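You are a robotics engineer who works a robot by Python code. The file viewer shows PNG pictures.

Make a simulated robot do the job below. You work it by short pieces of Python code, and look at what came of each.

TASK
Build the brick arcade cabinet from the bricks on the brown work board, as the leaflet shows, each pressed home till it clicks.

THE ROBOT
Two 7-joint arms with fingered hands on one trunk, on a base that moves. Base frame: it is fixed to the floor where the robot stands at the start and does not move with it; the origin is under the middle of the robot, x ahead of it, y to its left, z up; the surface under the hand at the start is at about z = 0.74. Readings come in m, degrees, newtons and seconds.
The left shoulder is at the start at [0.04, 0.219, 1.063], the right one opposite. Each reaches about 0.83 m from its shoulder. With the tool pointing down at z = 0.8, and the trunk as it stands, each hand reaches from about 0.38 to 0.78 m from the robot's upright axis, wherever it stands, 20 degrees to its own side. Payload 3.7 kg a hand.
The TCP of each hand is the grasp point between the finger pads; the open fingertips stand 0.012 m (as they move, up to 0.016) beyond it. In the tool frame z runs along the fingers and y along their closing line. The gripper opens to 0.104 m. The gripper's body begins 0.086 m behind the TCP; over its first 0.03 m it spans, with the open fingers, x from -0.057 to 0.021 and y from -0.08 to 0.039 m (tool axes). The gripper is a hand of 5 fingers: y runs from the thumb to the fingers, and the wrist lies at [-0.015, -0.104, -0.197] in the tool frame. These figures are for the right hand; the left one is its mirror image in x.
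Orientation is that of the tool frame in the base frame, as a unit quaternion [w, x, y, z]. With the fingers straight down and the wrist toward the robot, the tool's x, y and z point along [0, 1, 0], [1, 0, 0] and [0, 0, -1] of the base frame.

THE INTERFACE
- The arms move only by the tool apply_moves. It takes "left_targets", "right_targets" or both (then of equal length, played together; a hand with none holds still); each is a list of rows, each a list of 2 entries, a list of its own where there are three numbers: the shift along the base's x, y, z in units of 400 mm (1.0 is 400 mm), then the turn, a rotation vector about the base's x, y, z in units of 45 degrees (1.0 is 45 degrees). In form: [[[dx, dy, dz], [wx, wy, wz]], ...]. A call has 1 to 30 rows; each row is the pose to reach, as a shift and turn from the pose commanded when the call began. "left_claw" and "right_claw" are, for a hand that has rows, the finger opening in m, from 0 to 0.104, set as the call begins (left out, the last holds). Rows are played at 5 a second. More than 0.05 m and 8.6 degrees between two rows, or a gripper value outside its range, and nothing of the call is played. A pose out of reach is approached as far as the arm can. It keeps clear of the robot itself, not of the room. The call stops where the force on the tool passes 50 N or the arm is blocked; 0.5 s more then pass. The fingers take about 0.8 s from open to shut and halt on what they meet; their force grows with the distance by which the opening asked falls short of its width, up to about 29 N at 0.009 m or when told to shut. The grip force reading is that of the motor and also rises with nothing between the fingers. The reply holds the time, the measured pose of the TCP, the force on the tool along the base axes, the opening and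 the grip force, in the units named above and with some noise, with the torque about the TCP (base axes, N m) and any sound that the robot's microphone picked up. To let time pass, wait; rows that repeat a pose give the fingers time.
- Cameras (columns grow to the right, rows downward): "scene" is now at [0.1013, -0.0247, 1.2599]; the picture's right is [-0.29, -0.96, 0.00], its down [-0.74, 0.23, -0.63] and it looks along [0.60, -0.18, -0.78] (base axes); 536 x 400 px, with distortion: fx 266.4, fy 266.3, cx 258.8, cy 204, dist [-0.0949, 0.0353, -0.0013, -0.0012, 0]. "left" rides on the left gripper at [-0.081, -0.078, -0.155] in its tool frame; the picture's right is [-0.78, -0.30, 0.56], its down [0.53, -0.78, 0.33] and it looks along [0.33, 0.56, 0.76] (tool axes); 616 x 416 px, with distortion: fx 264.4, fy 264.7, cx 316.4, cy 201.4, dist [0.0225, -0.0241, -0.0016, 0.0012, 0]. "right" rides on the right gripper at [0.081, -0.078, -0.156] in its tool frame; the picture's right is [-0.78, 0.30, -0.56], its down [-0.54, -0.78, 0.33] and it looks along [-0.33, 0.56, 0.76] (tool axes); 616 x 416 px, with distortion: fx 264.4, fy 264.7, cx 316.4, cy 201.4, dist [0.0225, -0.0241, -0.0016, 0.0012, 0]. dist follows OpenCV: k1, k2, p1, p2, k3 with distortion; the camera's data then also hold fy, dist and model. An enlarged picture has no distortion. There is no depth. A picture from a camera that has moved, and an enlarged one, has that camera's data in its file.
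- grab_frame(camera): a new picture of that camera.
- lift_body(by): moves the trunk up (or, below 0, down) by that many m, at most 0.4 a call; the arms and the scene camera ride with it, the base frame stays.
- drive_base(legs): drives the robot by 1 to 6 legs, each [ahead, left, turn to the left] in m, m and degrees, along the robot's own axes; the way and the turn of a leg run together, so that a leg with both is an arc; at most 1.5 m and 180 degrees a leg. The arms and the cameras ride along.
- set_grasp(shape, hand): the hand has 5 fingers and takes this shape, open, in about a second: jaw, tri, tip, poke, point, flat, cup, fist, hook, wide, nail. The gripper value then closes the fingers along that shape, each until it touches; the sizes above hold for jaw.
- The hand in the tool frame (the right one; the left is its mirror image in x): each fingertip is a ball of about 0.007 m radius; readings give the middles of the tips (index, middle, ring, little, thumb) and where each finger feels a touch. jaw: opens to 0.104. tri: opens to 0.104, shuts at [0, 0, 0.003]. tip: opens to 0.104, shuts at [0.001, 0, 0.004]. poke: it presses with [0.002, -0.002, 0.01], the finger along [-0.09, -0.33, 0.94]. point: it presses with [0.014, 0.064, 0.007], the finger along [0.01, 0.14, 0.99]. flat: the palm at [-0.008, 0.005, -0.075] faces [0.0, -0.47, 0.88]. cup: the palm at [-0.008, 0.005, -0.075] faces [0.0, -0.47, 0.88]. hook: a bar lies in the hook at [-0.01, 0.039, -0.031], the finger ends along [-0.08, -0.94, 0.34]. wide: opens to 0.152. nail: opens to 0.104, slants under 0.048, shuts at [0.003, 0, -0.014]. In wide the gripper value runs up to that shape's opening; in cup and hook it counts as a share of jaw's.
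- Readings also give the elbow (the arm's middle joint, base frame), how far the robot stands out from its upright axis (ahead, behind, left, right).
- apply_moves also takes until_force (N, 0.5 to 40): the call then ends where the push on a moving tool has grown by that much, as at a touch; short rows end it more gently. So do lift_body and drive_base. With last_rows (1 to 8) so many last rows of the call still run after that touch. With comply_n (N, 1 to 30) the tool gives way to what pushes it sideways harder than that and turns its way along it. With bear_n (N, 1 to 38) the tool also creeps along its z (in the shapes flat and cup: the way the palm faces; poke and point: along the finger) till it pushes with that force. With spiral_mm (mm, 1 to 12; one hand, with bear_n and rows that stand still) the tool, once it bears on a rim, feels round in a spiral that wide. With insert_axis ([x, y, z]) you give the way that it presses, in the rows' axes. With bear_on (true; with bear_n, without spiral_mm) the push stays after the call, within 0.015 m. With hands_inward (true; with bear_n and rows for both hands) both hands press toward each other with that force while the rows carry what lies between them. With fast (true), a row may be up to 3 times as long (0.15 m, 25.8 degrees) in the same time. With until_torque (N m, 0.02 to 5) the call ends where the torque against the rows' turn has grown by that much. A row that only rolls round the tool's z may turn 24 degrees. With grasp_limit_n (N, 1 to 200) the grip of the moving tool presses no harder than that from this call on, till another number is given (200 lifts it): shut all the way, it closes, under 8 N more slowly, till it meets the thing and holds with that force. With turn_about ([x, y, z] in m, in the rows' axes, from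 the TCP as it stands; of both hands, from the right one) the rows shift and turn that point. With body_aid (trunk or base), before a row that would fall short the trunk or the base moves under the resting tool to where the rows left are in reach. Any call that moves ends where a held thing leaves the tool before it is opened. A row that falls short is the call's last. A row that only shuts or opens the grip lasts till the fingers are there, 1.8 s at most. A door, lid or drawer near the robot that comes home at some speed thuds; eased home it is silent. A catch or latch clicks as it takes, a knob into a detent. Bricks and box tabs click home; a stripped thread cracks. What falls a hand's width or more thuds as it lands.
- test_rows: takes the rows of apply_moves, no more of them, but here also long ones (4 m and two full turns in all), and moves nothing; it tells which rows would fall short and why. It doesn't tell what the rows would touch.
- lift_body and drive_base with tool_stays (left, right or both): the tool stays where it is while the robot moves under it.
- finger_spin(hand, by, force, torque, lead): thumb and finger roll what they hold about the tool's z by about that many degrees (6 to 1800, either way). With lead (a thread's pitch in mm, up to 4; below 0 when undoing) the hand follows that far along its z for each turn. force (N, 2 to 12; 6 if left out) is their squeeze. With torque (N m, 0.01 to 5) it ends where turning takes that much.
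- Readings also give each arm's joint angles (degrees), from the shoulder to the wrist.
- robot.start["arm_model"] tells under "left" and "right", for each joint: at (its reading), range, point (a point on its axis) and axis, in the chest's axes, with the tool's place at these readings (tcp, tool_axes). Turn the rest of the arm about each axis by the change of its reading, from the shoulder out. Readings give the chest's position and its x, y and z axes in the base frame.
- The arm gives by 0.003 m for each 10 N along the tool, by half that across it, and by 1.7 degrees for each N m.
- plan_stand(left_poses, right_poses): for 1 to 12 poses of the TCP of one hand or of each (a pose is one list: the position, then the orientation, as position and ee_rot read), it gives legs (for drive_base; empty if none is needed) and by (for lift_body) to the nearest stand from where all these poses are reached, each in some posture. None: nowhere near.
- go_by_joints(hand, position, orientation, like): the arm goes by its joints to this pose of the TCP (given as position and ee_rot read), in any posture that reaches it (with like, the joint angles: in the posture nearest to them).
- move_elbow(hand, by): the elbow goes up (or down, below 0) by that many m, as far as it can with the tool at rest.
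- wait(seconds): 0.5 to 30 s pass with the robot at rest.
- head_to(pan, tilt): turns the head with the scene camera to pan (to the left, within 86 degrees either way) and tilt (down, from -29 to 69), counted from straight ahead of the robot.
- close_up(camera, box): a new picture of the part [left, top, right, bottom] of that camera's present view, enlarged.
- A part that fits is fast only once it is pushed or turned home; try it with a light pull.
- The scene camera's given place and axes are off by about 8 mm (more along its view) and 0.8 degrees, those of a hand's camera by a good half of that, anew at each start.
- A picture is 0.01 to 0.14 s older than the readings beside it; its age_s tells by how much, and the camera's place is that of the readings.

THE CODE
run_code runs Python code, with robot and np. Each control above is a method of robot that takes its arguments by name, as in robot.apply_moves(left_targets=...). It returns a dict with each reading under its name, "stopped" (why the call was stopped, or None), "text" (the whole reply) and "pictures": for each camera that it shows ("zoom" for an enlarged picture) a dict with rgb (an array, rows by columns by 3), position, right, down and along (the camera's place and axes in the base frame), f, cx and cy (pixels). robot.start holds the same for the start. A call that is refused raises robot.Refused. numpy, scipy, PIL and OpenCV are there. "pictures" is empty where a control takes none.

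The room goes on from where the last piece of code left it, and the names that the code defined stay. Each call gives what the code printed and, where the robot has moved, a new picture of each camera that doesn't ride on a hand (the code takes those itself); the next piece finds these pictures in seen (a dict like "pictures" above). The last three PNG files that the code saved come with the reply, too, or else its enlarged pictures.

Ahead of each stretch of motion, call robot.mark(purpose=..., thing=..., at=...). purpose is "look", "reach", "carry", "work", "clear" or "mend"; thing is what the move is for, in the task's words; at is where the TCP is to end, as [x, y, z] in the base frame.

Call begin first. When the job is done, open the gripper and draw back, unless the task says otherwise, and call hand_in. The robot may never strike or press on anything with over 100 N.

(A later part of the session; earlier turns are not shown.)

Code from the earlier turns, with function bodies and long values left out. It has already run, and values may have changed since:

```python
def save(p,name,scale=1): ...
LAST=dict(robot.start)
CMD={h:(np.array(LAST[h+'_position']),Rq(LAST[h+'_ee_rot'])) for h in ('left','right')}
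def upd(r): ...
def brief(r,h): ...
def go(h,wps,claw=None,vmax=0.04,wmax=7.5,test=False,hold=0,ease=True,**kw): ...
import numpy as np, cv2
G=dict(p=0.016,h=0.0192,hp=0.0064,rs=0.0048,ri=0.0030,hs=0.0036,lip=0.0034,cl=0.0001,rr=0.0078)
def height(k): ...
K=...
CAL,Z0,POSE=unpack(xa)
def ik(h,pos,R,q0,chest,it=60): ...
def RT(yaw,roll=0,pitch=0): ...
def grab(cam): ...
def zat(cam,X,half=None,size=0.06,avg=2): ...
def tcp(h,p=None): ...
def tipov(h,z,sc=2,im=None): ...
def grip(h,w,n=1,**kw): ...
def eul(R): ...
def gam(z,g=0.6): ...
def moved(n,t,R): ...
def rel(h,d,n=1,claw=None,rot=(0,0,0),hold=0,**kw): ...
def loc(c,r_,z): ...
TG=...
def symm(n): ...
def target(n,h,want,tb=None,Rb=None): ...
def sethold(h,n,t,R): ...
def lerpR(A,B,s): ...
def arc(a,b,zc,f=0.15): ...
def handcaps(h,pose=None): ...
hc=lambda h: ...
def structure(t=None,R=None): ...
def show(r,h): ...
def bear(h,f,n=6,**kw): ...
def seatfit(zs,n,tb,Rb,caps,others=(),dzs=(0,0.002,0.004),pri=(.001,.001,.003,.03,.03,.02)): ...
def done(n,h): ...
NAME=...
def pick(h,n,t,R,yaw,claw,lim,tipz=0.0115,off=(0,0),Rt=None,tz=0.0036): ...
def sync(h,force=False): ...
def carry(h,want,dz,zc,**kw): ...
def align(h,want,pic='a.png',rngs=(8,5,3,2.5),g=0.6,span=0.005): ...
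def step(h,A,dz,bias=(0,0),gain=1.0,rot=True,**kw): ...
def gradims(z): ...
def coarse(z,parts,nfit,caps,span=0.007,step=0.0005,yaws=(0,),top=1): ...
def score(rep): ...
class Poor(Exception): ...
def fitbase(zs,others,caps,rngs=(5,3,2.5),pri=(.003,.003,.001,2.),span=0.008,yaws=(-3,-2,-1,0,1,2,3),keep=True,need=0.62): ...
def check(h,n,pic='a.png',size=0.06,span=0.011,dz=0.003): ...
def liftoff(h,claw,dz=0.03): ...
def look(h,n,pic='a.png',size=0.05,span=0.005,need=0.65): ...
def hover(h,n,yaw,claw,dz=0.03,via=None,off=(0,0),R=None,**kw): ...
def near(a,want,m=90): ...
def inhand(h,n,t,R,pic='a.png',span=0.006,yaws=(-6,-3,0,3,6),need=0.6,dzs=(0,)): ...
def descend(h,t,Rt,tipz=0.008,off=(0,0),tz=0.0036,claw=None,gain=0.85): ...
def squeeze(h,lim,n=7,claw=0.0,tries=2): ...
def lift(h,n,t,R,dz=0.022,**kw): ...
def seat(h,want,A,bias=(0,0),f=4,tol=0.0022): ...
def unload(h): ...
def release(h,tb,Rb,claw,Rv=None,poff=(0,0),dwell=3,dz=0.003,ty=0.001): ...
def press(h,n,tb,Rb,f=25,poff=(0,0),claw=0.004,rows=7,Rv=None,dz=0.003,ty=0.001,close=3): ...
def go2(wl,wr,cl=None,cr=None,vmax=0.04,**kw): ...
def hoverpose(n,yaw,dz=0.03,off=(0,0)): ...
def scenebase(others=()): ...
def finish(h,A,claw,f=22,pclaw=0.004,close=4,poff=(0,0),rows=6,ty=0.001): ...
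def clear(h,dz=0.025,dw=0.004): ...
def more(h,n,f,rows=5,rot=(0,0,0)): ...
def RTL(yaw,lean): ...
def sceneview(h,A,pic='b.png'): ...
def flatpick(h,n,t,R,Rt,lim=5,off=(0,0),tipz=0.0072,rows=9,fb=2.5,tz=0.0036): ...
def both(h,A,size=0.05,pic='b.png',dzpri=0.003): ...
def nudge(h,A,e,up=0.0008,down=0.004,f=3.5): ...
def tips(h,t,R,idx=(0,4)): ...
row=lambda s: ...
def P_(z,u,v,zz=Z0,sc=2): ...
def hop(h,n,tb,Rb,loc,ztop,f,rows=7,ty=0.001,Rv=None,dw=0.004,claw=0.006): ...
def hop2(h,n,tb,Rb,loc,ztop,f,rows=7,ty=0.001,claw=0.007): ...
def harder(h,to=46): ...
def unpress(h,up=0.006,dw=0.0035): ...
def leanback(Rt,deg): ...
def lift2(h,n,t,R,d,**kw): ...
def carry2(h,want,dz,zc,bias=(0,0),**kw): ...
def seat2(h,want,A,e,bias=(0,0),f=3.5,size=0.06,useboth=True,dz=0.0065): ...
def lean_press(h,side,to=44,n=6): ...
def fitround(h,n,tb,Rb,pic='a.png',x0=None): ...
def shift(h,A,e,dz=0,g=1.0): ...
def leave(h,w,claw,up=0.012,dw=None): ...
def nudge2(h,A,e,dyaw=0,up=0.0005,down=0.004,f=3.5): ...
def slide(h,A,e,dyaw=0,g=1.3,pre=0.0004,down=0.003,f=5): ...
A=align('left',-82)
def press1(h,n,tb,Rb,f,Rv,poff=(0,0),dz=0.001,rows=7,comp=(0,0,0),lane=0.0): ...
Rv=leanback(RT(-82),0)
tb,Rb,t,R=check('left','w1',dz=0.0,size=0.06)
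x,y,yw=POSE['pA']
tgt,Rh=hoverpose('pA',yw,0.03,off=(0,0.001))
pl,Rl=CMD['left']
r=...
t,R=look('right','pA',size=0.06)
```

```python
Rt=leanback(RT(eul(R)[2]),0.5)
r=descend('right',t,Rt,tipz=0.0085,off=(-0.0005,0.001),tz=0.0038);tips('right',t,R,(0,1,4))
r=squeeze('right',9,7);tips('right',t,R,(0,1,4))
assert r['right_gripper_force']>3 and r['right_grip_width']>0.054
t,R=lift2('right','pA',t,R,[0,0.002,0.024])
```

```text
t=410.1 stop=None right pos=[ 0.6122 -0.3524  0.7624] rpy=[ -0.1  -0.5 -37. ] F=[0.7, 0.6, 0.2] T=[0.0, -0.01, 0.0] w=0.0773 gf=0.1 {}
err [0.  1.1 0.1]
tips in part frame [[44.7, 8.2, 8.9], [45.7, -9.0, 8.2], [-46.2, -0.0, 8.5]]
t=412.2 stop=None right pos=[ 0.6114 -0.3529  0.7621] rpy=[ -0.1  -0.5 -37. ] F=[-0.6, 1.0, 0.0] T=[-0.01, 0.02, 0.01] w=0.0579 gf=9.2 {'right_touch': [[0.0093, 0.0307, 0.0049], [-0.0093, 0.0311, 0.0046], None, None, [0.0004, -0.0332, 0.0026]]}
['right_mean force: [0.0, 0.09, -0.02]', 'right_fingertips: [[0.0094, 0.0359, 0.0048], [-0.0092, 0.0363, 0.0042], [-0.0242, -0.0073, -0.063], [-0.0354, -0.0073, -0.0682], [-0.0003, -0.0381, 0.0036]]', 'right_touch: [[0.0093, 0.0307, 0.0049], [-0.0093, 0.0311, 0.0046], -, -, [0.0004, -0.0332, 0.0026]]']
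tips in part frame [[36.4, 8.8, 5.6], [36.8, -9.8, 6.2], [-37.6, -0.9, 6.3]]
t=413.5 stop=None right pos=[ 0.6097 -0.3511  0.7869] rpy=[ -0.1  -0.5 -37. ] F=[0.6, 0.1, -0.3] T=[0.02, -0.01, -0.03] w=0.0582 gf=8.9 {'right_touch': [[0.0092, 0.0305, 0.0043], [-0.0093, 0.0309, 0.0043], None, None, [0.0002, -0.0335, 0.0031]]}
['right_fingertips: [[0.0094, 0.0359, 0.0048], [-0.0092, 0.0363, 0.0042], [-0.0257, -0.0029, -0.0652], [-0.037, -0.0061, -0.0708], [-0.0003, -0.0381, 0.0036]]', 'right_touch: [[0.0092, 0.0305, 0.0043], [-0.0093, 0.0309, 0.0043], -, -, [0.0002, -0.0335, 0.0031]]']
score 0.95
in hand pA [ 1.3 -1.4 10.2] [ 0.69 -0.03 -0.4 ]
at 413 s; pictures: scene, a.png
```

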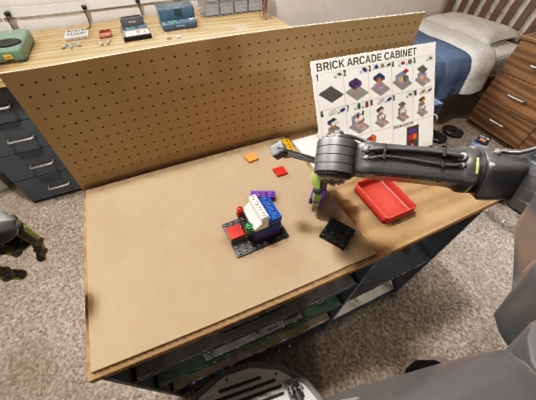

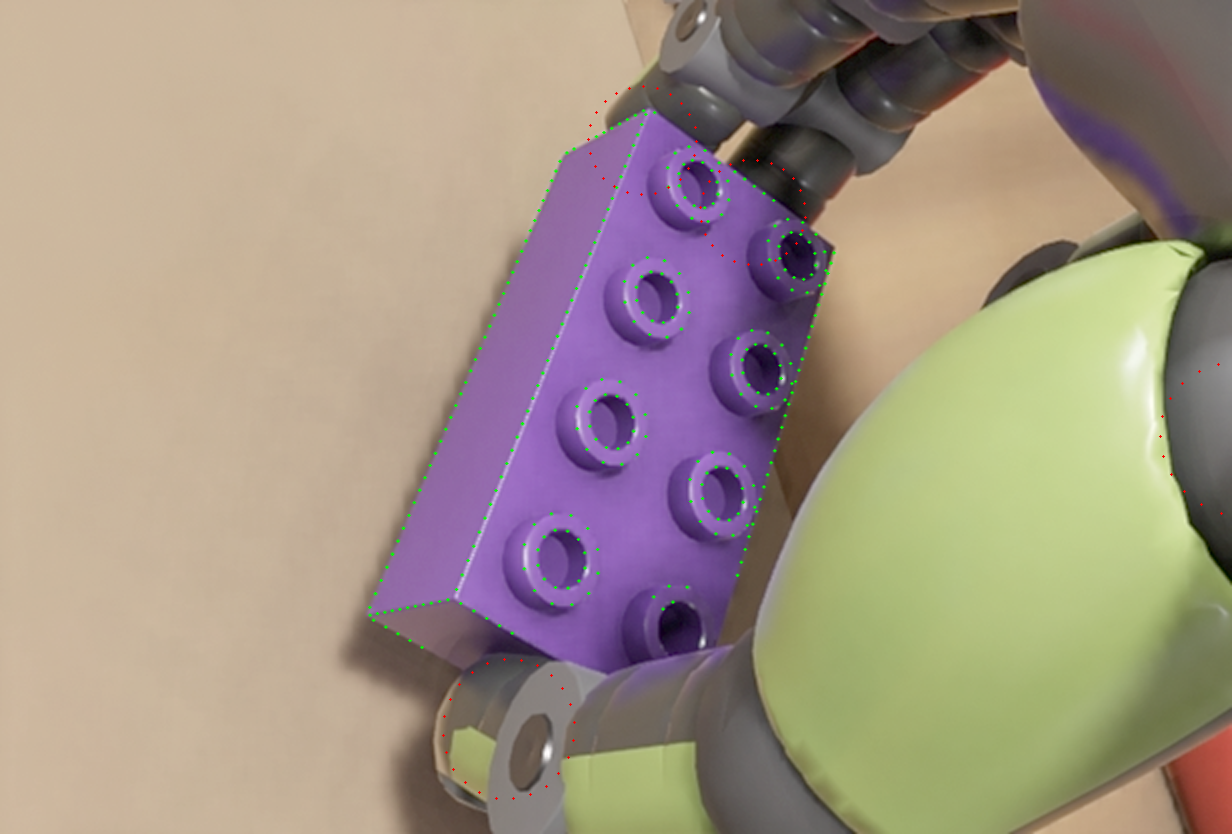

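```python
zs,st=scenebase()
carry2('right',8,0.013,0.85,bias=(0.008,0))
print(LAST['right_joint angles'])
A=align('right',8);e=both('right',A,size=0.06)
```

```text
base offset [ 0.44 -0.3   0.08 -0.07] score 0.91
base now [  0.5701  -0.1774 -81.71  ]
hand yaw [-0.69  0.04  8.69]
t=416.0 stop=None right pos=[ 0.574  -0.2183  0.8454] rpy=[-1.1 -0.1  8.8] F=[-0.1, 0.0, 0.3] T=[0.0, 0.02, 0.02] w=0.0582 gf=9.2 {'right_touch': [[0.0082, 0.031, 0.0042], [-0.0087, 0.0309, 0.0036], None, None, [0.0001, -0.0326, 0.0033]]}
err [-2.6  0.1  0.1]
[77.5, 55.4, -84.2, 128.2, 47.2, -76.1, 67.7]
fit: [(0, 314, 0.17, 0.97)]
in hand pA [ 1.3 -1.1 10.4] [ 1.18 -0.22 -0.3 ]
base offset [-0.32 -0.39  0.19  0.08] score 0.88
base now [  0.5697  -0.1777 -81.63  ]
part off seat (plate axes, mm) [ 7.23 -1.99 12.66] turn [ 0.14 -0.2   0.11] sd [0.41 0.27 0.57] [0.38 0.51 0.27]
base offset [ 0.12  0.33  0.5  -0.1 ] score 0.9
both: off seat [ 7.44 -1.75 12.34] turn [0.4  0.04 0.2 ] sd [0.26 0.33 0.4 ] score 0.95
at 416 s; pictures: scene, a.png, b.png
```

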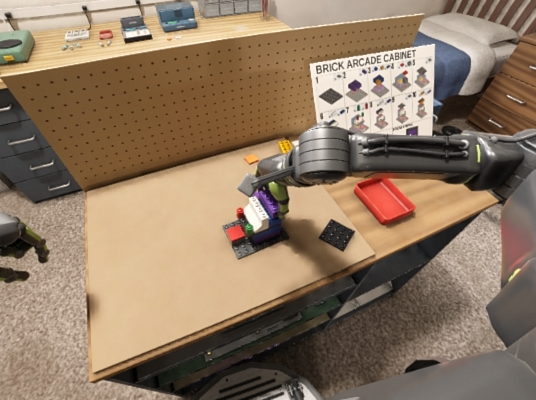

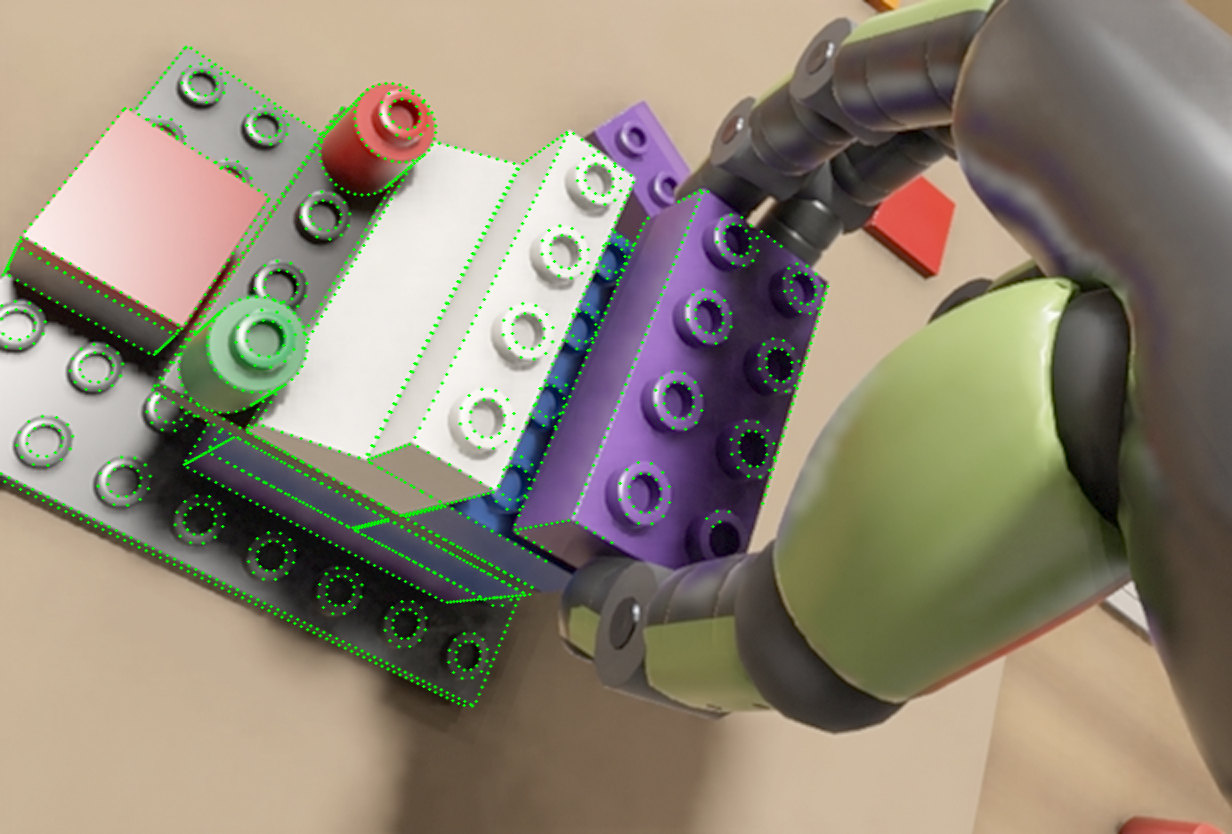

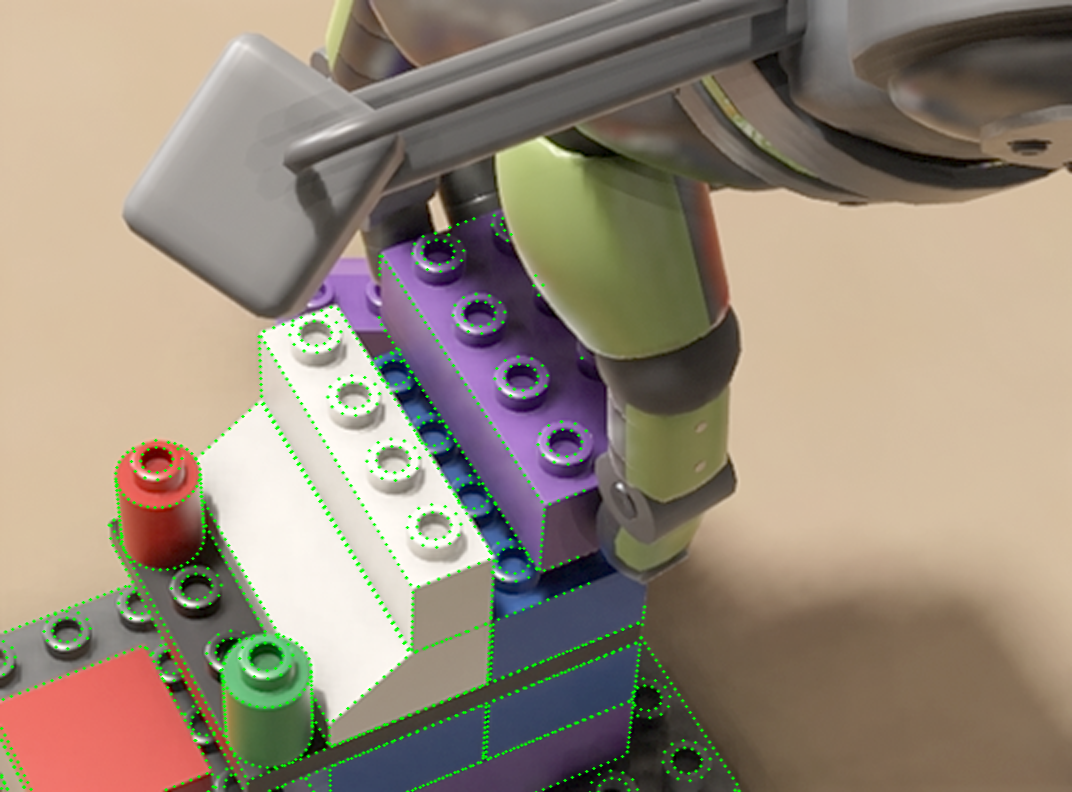

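```python
A,e=seat2('right',8,A,e,bias=(0.001,0),f=3.5,dz=0.006)
```

```text
t=417.1 stop=None right pos=[ 0.5763 -0.212   0.8364] rpy=[-1.1 -0.1  8.6] F=[-0.1, 0.8, -0.2] T=[0.0, 0.0, 0.02] w=0.0582 gf=8.9 {'right_touch': [[0.0096, 0.0308, 0.0043], [-0.0089, 0.0313, 0.0042], None, None, [-0.0001, -0.0328, 0.0025]]}
fit: [(0, 318, 0.23, 0.86)]
in hand pA [ 1.4 -1.3 10.3] [ 1.15 -0.14 -0.25]
base offset [-0.27 -1.23 -0.03 -0.1 ] score 0.9
base now [  0.5695  -0.179  -81.73  ]
part off seat (plate axes, mm) [1.81 0.58 3.99] turn [ 0.2  -0.05  0.04] sd [0.48 0.34 0.67] [0.47 0.55 0.3 ]
base offset [0.37 1.6  0.5  0.02] score 0.91
both: off seat [1.72 0.52 4.11] turn [0.09 0.24 0.02] sd [0.34 0.35 0.44] score 0.93
t=418.5 stop=stopped in row 4 (right hand): the force on the tool changed by as much as was asked; the commanded pose now lies on the row's line, as far along as the tool got right pos=[ 0.5764 -0.2091  0.8379] rpy=[-1.1 -0.2  8.5] F=[-0.2, 0.3, 1.0] T=[-0.02, 0.03, 0.03] w=0.0583 gf=9.3 {'right_touch': [[0.009, 0.0311, 0.0038], [-0.0091, 0.0307, 0.0027], None, None, [-0.0011, -0.0331, 0.0025]]}
fit: [(0, 311, 0.24, 0.86)]
in hand pA [ 0.9 -1.2  9.9] [ 1.02 -0.09 -0.08]
base offset [0.41 1.17 1.2  0.06] score 0.9
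base now [  0.5699  -0.1778 -81.67  ]
part off seat (plate axes, mm) [0.81 0.16 4.2 ] turn [-0.01 -0.14  0.23] sd [0.49 0.35 0.68] [0.48 0.55 0.3 ]
base offset [-0.05  0.47  0.55 -0.04] score 0.91
both: off seat [0.85 0.19 4.16] turn [ 0.17 -0.09  0.26] sd [0.35 0.36 0.45] score 0.96
at 419 s; pictures: scene, a.png, b.png
```

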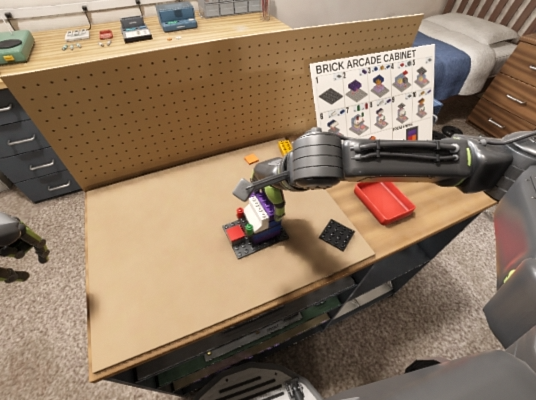

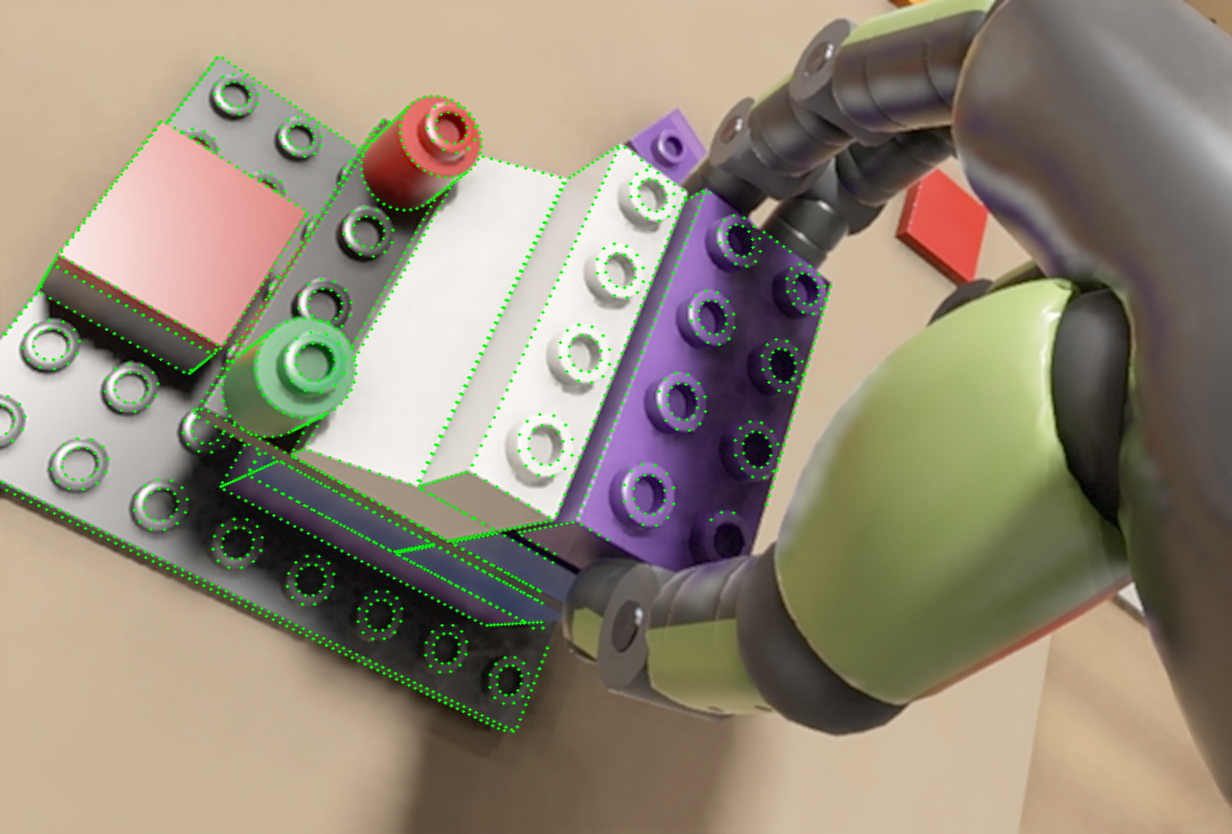

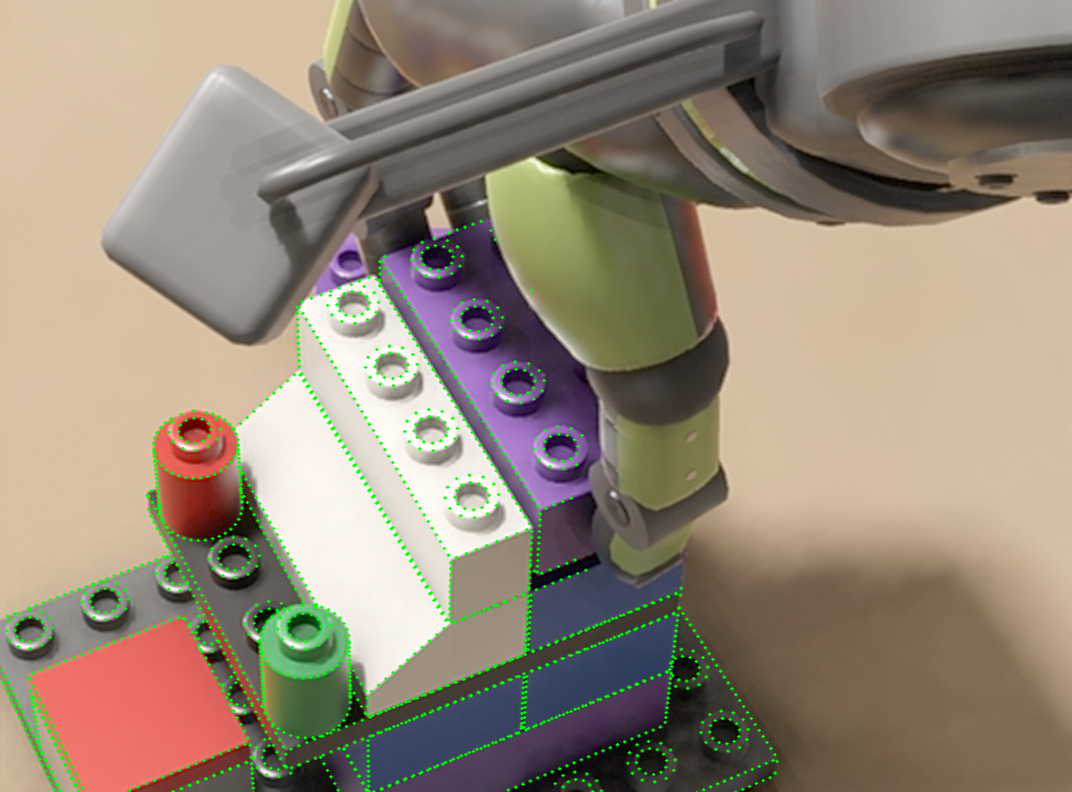

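```python
r=slide('right',A,e,dyaw=-0.2,g=1.5,f=4.5)
A=align('right',8);e=both('right',A,size=0.06)
```

```text
t=420.2 stop=None right pos=[ 0.5768 -0.2063  0.8355] rpy=[-1.  -0.3  8.6] F=[1.0, -0.7, 4.1] T=[-0.01, 0.03, 0.02] w=0.0586 gf=8.7 {'right_touch': [[0.0091, 0.0309, 0.0043], [-0.0096, 0.031, 0.0029], None, None, [0.0, -0.0327, 0.0033]]}
fit: [(0, 311, 0.18, 0.84)]
in hand pA [ 0.9 -1.1  9.7] [ 0.6  -0.23 -0.07]
base offset [0.15 1.64 0.14 0.14] score 0.9
base now [  0.57    -0.1762 -81.53  ]
part off seat (plate axes, mm) [-0.06  0.16  3.39] turn [-0.38 -0.52  0.06] sd [0.52 0.37 0.71] [0.49 0.58 0.31]
base offset [-0.06  0.13  0.61  0.01] score 0.89
both: off seat [-0.12  0.09  3.47] turn [ 0.4  -0.43  0.01] sd [0.37 0.38 0.47] score 0.95
at 420 s; pictures: scene, a.png, b.png
```

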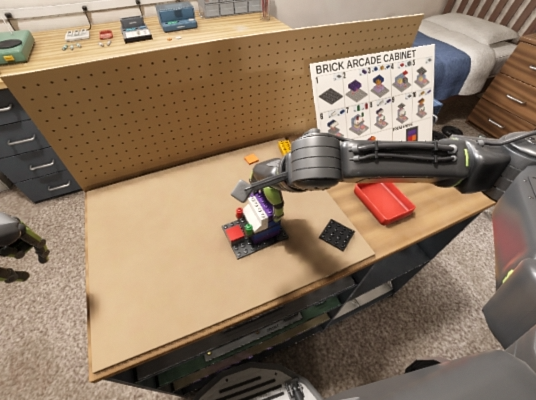

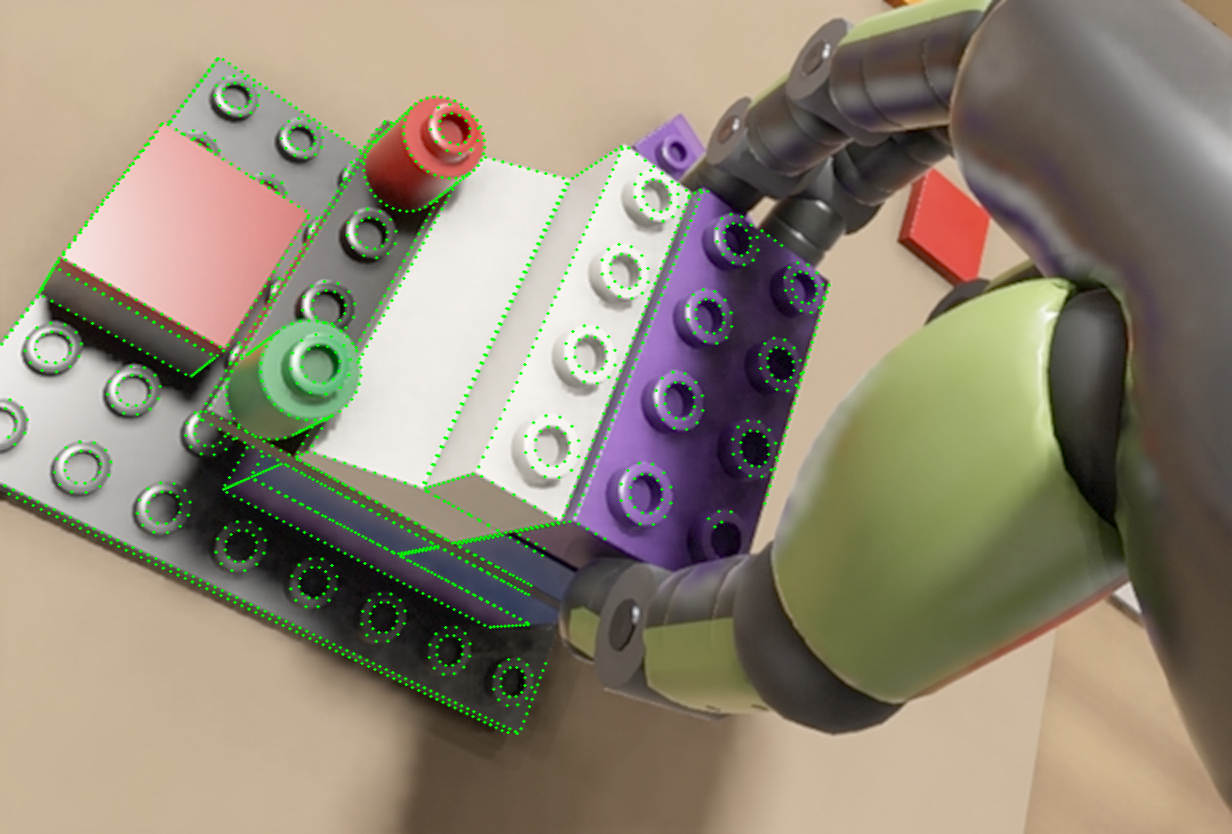

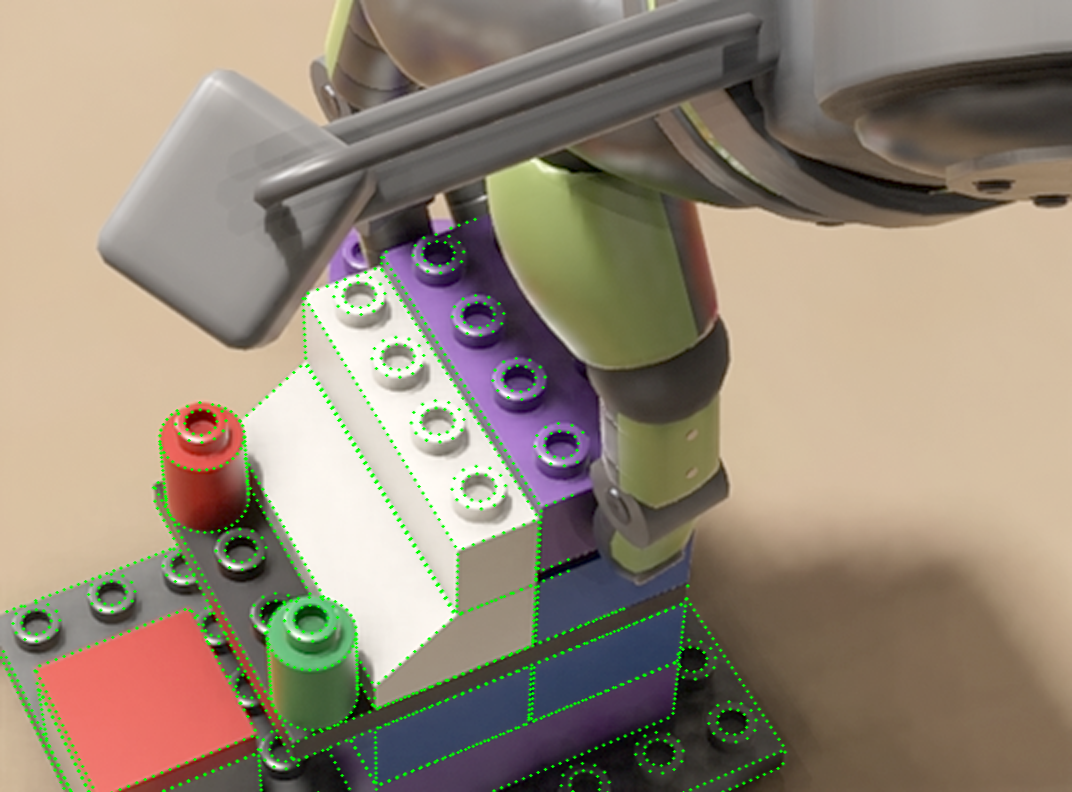

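```python
ok=finish('right',A,0.073,f=35,pclaw=0.004,close=5,rows=8,poff=(0.0015,0),ty=0.002)
```

```text
t=420.6 stop=None right pos=[ 0.5766 -0.2064  0.8358] rpy=[-1.  -0.1  8.6] F=[0.2, 0.1, 2.0] T=[0.0, 0.06, 0.01] w=0.0594 gf=8.9 {'right_touch': [[0.0093, 0.0305, 0.004], [-0.0091, 0.031, 0.0031], None, None, [-0.0011, -0.0333, 0.003]]}
t=423.1 stop=None right pos=[ 0.5739 -0.2076  0.8626] rpy=[0.1 0.4 8.6] F=[0.6, 0.4, 0.2] T=[-0.01, -0.03, 0.01] w=0.0742 gf=0.1 {}
base offset [0.64 0.42 0.07 0.05] score 0.88
base now [  0.5707  -0.1757 -81.48  ]
base offset [-0.01 -0.03  0.09 -0.01] score 0.89
base now [  0.5707  -0.1758 -81.49  ]
pA off seat mm [-0.05  0.1   3.21] turn [ 0.34 -0.64 -0.09] score 0.93 sd z 0.68
t=424.8 stop=None right pos=[ 0.5714 -0.2084  0.8619] rpy=[0.1 0.4 8.6] F=[-0.6, -0.7, -0.7] T=[0.03, 0.0, -0.01] w=0.0305 gf=0.1 {}
t=426.9 stop=None right pos=[ 0.5762 -0.2062  0.8521] rpy=[ 0.4 -1.7  8.4] F=[3.0, -0.4, 34.4] T=[0.15, -0.06, -0.02] w=0.0065 gf=9.3 {'right_touch': [[0.0053, 0.0044, 0.0087], [-0.0099, 0.0019, 0.0086], None, None, [0.0006, -0.0116, 0.0104]], 'heard': 'click'}
['right_mean force: [2.08, -0.07, 22.28]', 'right_fingertips: [[0.007, 0.0039, 0.001], [-0.009, 0.005, 0.0011], [-0.0247, -0.0063, -0.0627], [-0.0366, -0.0076, -0.0679], [-0.0004, -0.0106, 0.0028]]', 'right_touch: [[0.0053, 0.0044, 0.0087], [-0.0099, 0.0019, 0.0086], -, -, [0.0006, -0.0116, 0.0104]]', 'heard: click']
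HEARD: click
base offset [-0.56  0.35 -0.04 -0.18] score 0.89
base now [  0.5701  -0.1754 -81.67  ]
base offset [ 0.    0.01 -0.03  0.01] score 0.9
base now [  0.5701  -0.1754 -81.66  ]
pA off seat mm [-0.06 -0.01 -0.41] turn [-0.03  0.17  0.5 ] score 0.83 sd z 0.99
DONE
at 427 s; pictures: scene, b.png, a.png
```

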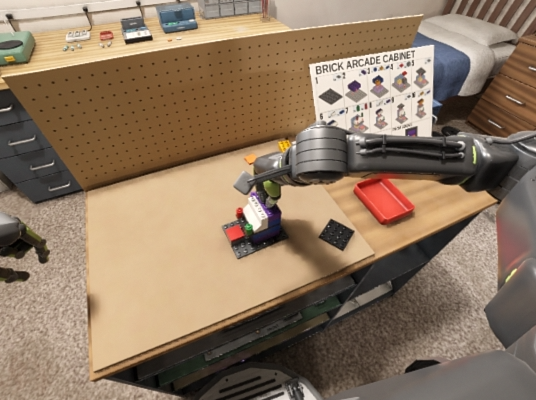

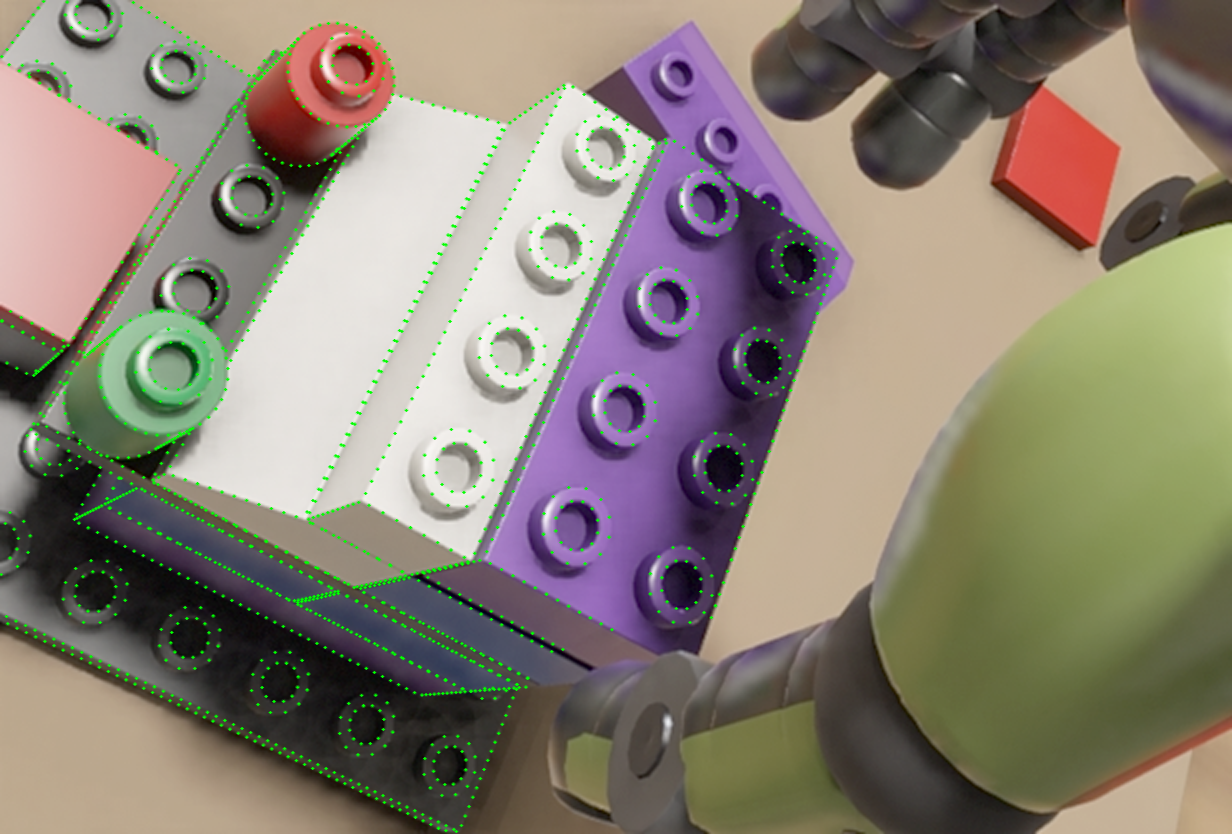

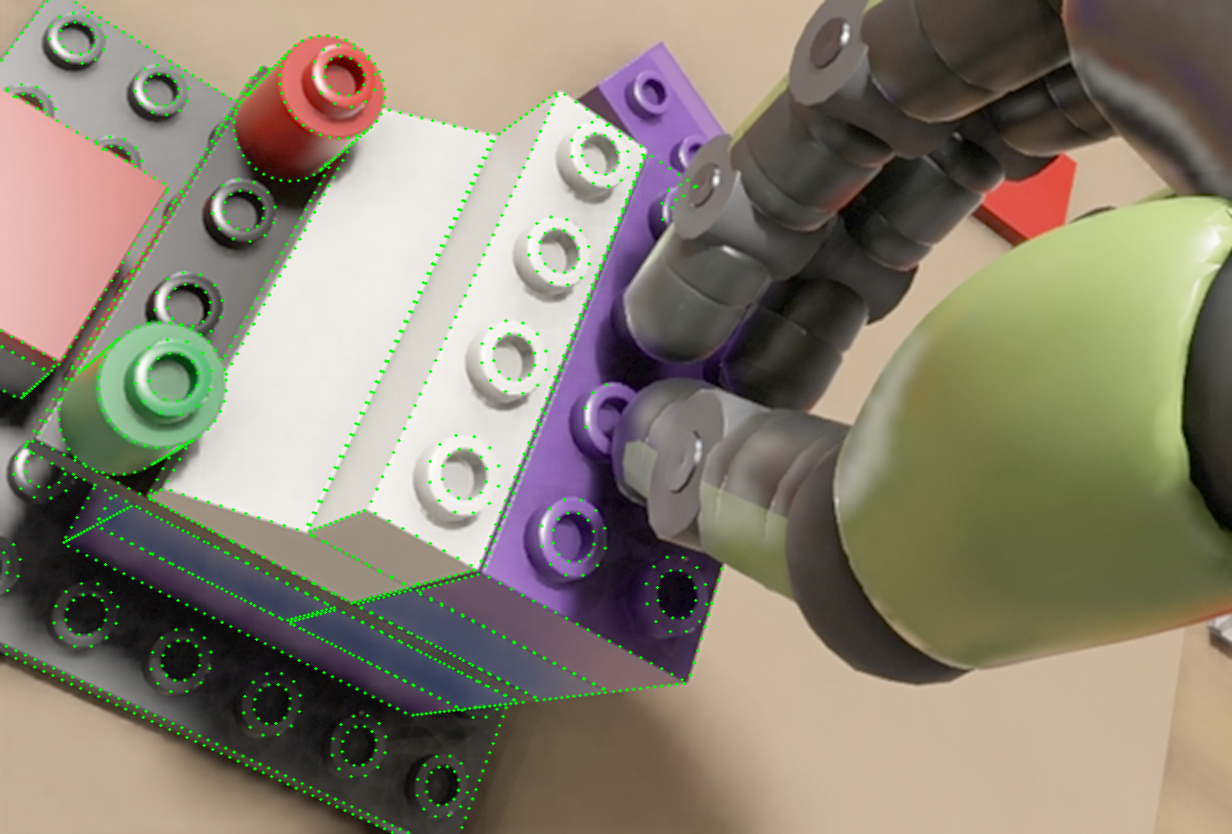

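```python
ch=np.array(LAST['chest position']);qr=LAST['right_joint angles'];print(qr)
z3=gam(zat('scene',np.array([0.45,-0.40,Z0]),size=0.06,avg=3));save(z3,'c.png',2)
for pos,yaws in (((0.505,-0.356,0.768),(-53,127,37)),((0.446,-0.405,0.757),(-39.5,140.5))):
    for a in yaws:
        q0=qr if a<90 else [76,50,-81,94,115,-72,-66]
        q,e,er,m,el=ik('right',pos,RT(a),q0,ch);print(pos,a,np.round(q),round(e,4),round(er,1),round(m,1),el.round(2))
```

```text
[76.2, 54.4, -82.2, 128.2, 46.2, -76.0, 68.8]
(0.505, -0.356, 0.768) -53 [  78.   64. -104.  131.   39.  -97.  126.] 0.0 0.0 12.8 [ 0.32 -0.54  1.05]
(0.505, -0.356, 0.768) 127 [  73.   64.  -88.   90.  119.  -85. -106.] 0.0 0.0 30.2 [ 0.32 -0.54  1.04]
(0.505, -0.356, 0.768) 37 [ 64.  87. -88. 122.  75. -33.   1.] 0.0 0.0 22.3 [ 0.2  -0.58  1.07]
(0.446, -0.405, 0.757) -39.5 [ 54.  85. -88. 141.  24. -81. 109.] 0.0 0.0 3.3 [ 0.21 -0.58  1.06]
(0.446, -0.405, 0.757) 140.5 [  73.   72.  -93.   96.  115.  -89. -120.] 0.0 0.0 25.6 [ 0.28 -0.56  1.05]
at 427 s; pictures: c.png
```

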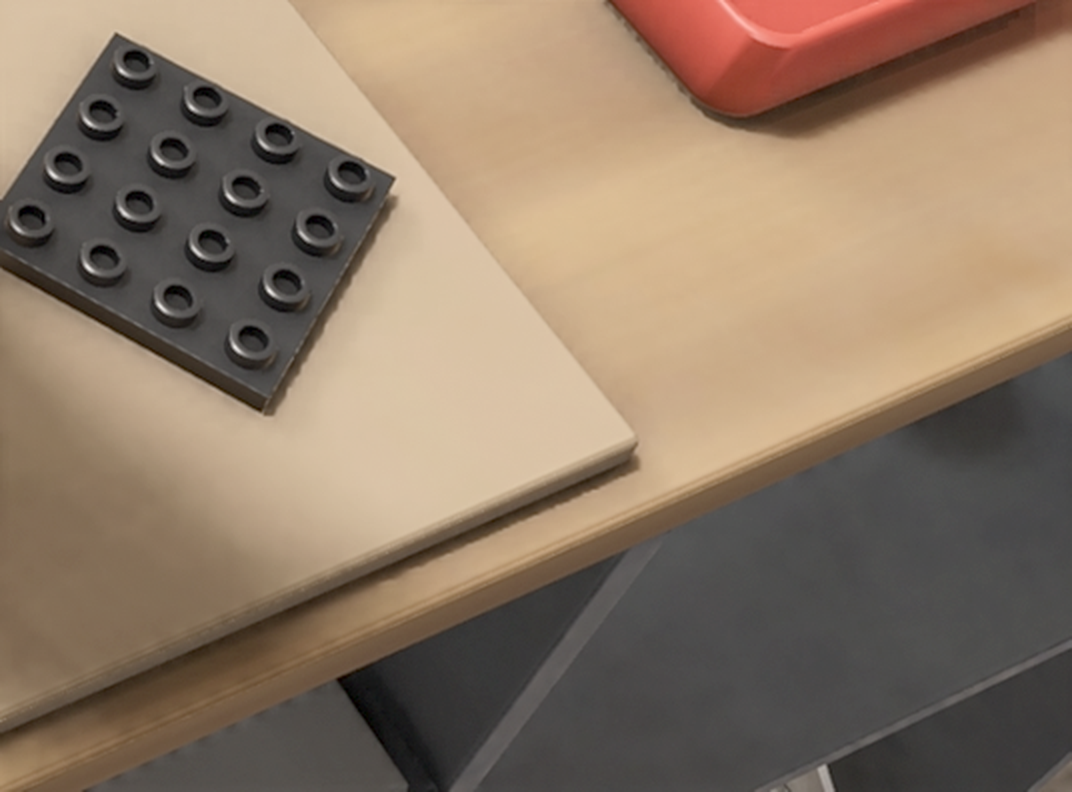

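```python
p=grab('scene');save(p,'a.png',2)
z=gam(zat('scene',np.array([0.48,-0.38,Z0]),size=0.13,avg=3));save(z,'b.png',2)
print({k:LAST[k] for k in LAST if k not in('text','pictures')})
```

```text
{'stopped': None, 'clock': 426.9, 'left_position': [0.5252, 0.2195, 0.8837], 'left_ee_rot': [0.001, 0.924, 0.382, 0.001], 'left_force': [-0.3, -0.5, 0.4], 'left_wrist_torque': [-0.02, 0.0, 0.03], 'left_grip_width': 0.0199, 'left_gripper_force': 0.1, 'left_shape': 'tip', 'left_fingertips': [[-0.0001, 0.0173, 0.0038], [0.0077, -0.0042, -0.0468], [0.0248, -0.0074, -0.0565], [0.0356, -0.0085, -0.0624], [0.0003, -0.0182, 0.0023]], 'left_joint angles': [86.4, 82.2, -86.2, 124.1, 92.2, -53.5, -4.3], 'left_elbow': [0.2314, 0.4816, 1.0791], 'right_position': [0.5762, -0.2062, 0.8521], 'right_ee_rot': [0.007, 0.653, 0.757, 0.013], 'right_force': [3.0, -0.4, 34.4], 'right_wrist_torque': [0.15, -0.06, -0.02], 'right_grip_width': 0.0065, 'right_gripper_force': 9.3, 'right_shape': 'tri', 'right_fingertips': [[0.007, 0.0039, 0.001], [-0.009, 0.005, 0.0011], [-0.0247, -0.0063, -0.0627], [-0.0366, -0.0076, -0.0679], [-0.0004, -0.0106, 0.0028]], 'right_joint angles': [76.2, 54.4, -82.2, 128.2, 46.2, -76.0, 68.8], 'right_elbow': [0.368, -0.5135, 1.0347], 'trunk travel left (down, up)': [-0.32, 0.152], 'robot x, y, heading': [0.1335, -0.0466, 0.4], 'stands out': [0.494, 0.391, 0.599, 0.529], 'chest position': [0.1287, -0.0477, 1.0831], 'chest axes': [[1.0, 0.0038, 0.0019], [-0.0038, 1.0, -0.0016], [-0.0019, 0.0016, 1.0]], 'head pan, tilt': [-17.0, 50.8], 'arm_model': {'left': {'at': [82.48, 28.92, -45.63, 94.47, 51.58, -107.63, 43.95], 'range': [[-66.0, 170.0], [-23.0, 147.0], [-147.0, 147.0], [2.0, 144.0], [-164.0, 164.0], [-115.0, 115.0], [-172.0, 172.0]], 'point': [[0.0382, 0.1511, 0.0006],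 [0.0382, 0.2197, 0.0005], [0.1208, 0.2657, -0.0102], [0.3222, 0.3605, -0.0224], [0.3743, 0.3072, 0.0378], [0.4469, 0.1756, 0.1684], [0.48, 0.1756, 0.1246]], 'axis': [[0.0, -1.0, 0.0005], [0.1292, 0.0005, 0.9916], [-0.868, -0.4835, 0.1133], [0.243, -0.6125, -0.7522], [-0.3642, 0.6611, -0.656], [-0.5534, -0.7201, -0.4185], [-0.6036, 0.0004, 0.7973]], 'slides': [False, False, False, False, False, False, False], 'tcp': [0.5517, 0.1605, -0.0286], 'tool_axes': [[0.0, 1.0, -0.0005], [1.0, 0.0, 0.0022], [0.0022, -0.0005, -1.0]]}, 'right': {'at': [-22.47, 133.11, 30.23, 122.89, 89.12, -48.93, 65.33], 'range': [[-66.0, 170.0], [-23.0, 147.0], [-147.0, 147.0], [2.0, 144.0], [-164.0, 164.0], [-115.0, 115.0], [-172.0, 172.0]], 'point': [[0.0382, -0.1501, 0.0007], [0.0382, -0.2186, 0.0008], [0.063, -0.2881, 0.0609], [0.1396, -0.4432, 0.2015], [0.2148, -0.3875, 0.1809], [0.3436, -0.2511, 0.1144], [0.3768, -0.2511, 0.0705]], 'axis': [[0.0, -1.0, 0.0005], [-0.9247, 0.0002, 0.3807], [0.2602, -0.7297, 0.6323], [-0.2253, 0.5909, 0.7746], [0.6471, 0.6852, -0.3344], [0.7248, -0.4168, 0.5485], [0.6034, -0.0002, -0.7974]], 'slides': [False, False, False, False, False, False, False], 'tcp': [0.4484, -0.2362, -0.0827], 'tool_axes': [[-0.0004, 1.0, -0.0006], [1.0, 0.0004, 0.002], [0.002, -0.0006, -1.0]]}}, "right joints allow a turn about the tool's z of": [100.0, -230.0], "left joints allow a turn about the tool's z of": [180.0, -150.0], 'left_mean force': [0.15, -0.03, -0.05], 'right_mean force': [2.08, -0.07, 22.28], 'left_touch': [[0.0039, 0.0173, 0.011], None, None, None, None], 'heard': 'click', 'stopped in row 3 (left hand)': 'the held thing left the tool; the commanded pose is now the measured one', 'stopped in row 4 (right hand)': "the force on the tool changed by as much as was asked; the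 commanded pose now lies on the row's line, as far along as the tool got", 'right_touch': [[0.0053, 0.0044, 0.0087], [-0.0099, 0.0019, 0.0086], None, None, [0.0006, -0.0116, 0.0104]], 'stopped in row 2 (right hand)': "the force on the tool changed by as much as was asked; the commanded pose now lies on the row's line, as far along as the tool got", 'stopped in row 5 (right hand)': "the force on the tool changed by as much as was asked; the commanded pose now lies on the row's line, as far along as the tool got", 'stopped in row 5 (left hand)': "the force on the tool changed by as much as was asked; the commanded pose now lies on the row's line, as far along as the tool got", 'stopped in row 7 (right hand)': "the force on the tool changed by as much as was asked; the commanded pose now lies on the row's line, as far along as the tool got", 'stopped in row 4 (left hand)': 'the held thing left the tool; the commanded pose is now the measured one', 'stopped in row 6 (left hand)': "the force on the tool changed by as much as was asked; the commanded pose now lies on the row's line, as far along as the tool got", 'stopped in row 7 (left hand)': "the force on the tool changed by as much as was asked; the commanded pose now lies on the row's line, as far along as the tool got", 'stopped in row 10 (left hand)': "the force on the tool changed by as much as was asked; the commanded pose now lies on the row's line, as far along as the tool got"}
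at 427 s; pictures: a.png, b.png
```

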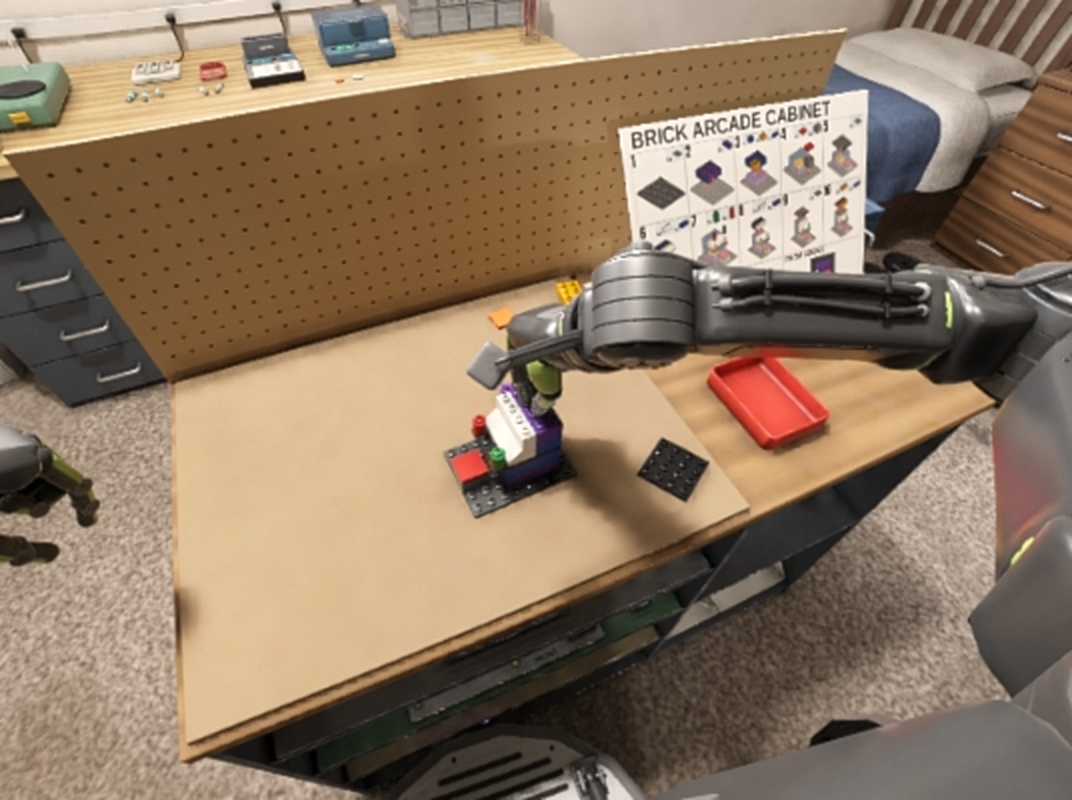

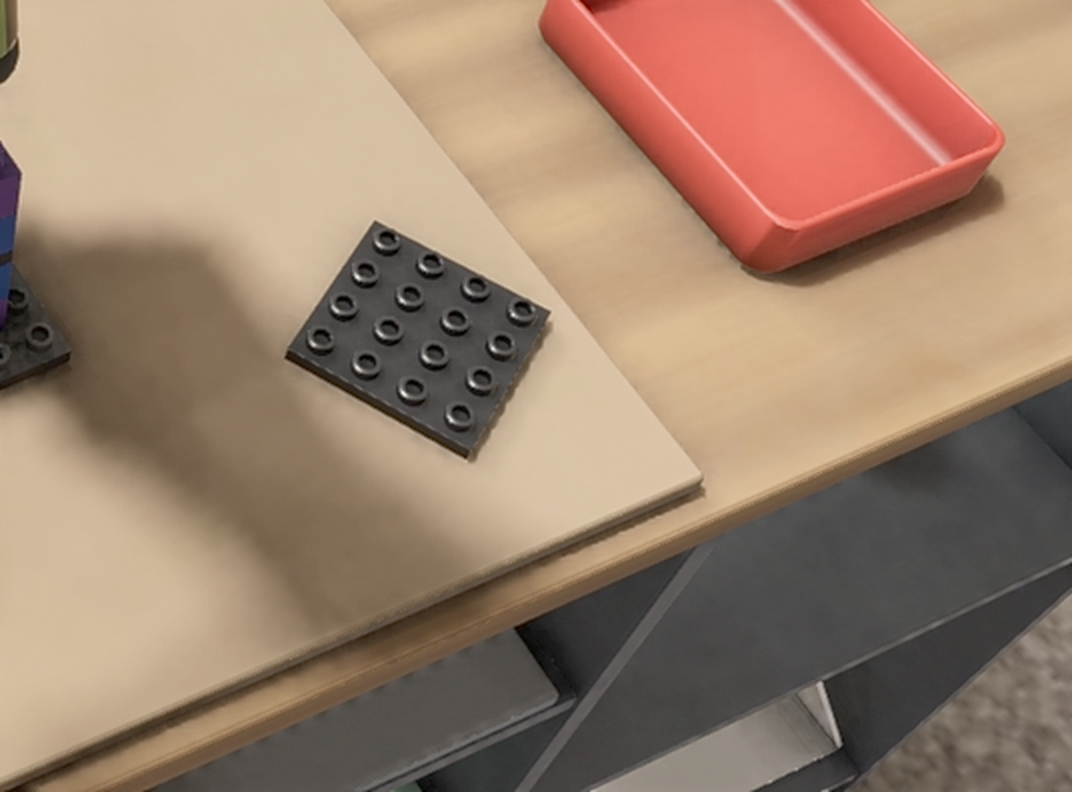

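```python
h='right'
x,y,yw=POSE['p44'];Rh=RT(near(yw,127));tgt=np.array([x,y,Z0+0.011+0.028])
p,Rm=tcp(h);pc,Rc=CMD[h]
a=(np.r_[pc[:2],p[2]+0.014],Rc)
w=[(a[0]+(tgt-a[0])*[0.3,0.3,0]+[0,0,0.006],lerpR(Rc,Rh,0.25)),(a[0]+(tgt-a[0])*[0.75,0.75,0.35],lerpR(Rc,Rh,0.7)),(a[0]+(tgt-a[0])*[1,1,0.8],lerpR(Rc,Rh,0.95)),(tgt,Rh)]
go(h,[a]+w,test=True)
```

```text
every row is in reach
right fingertips at the last pose, as now bent (base frame): [[0.497, -0.356, 0.787], [0.51, -0.346, 0.786], [0.529, -0.345, 0.851], [0.538, -0.339, 0.856], [0.512, -0.364, 0.785]]
at 427 s; pictures: scene
```

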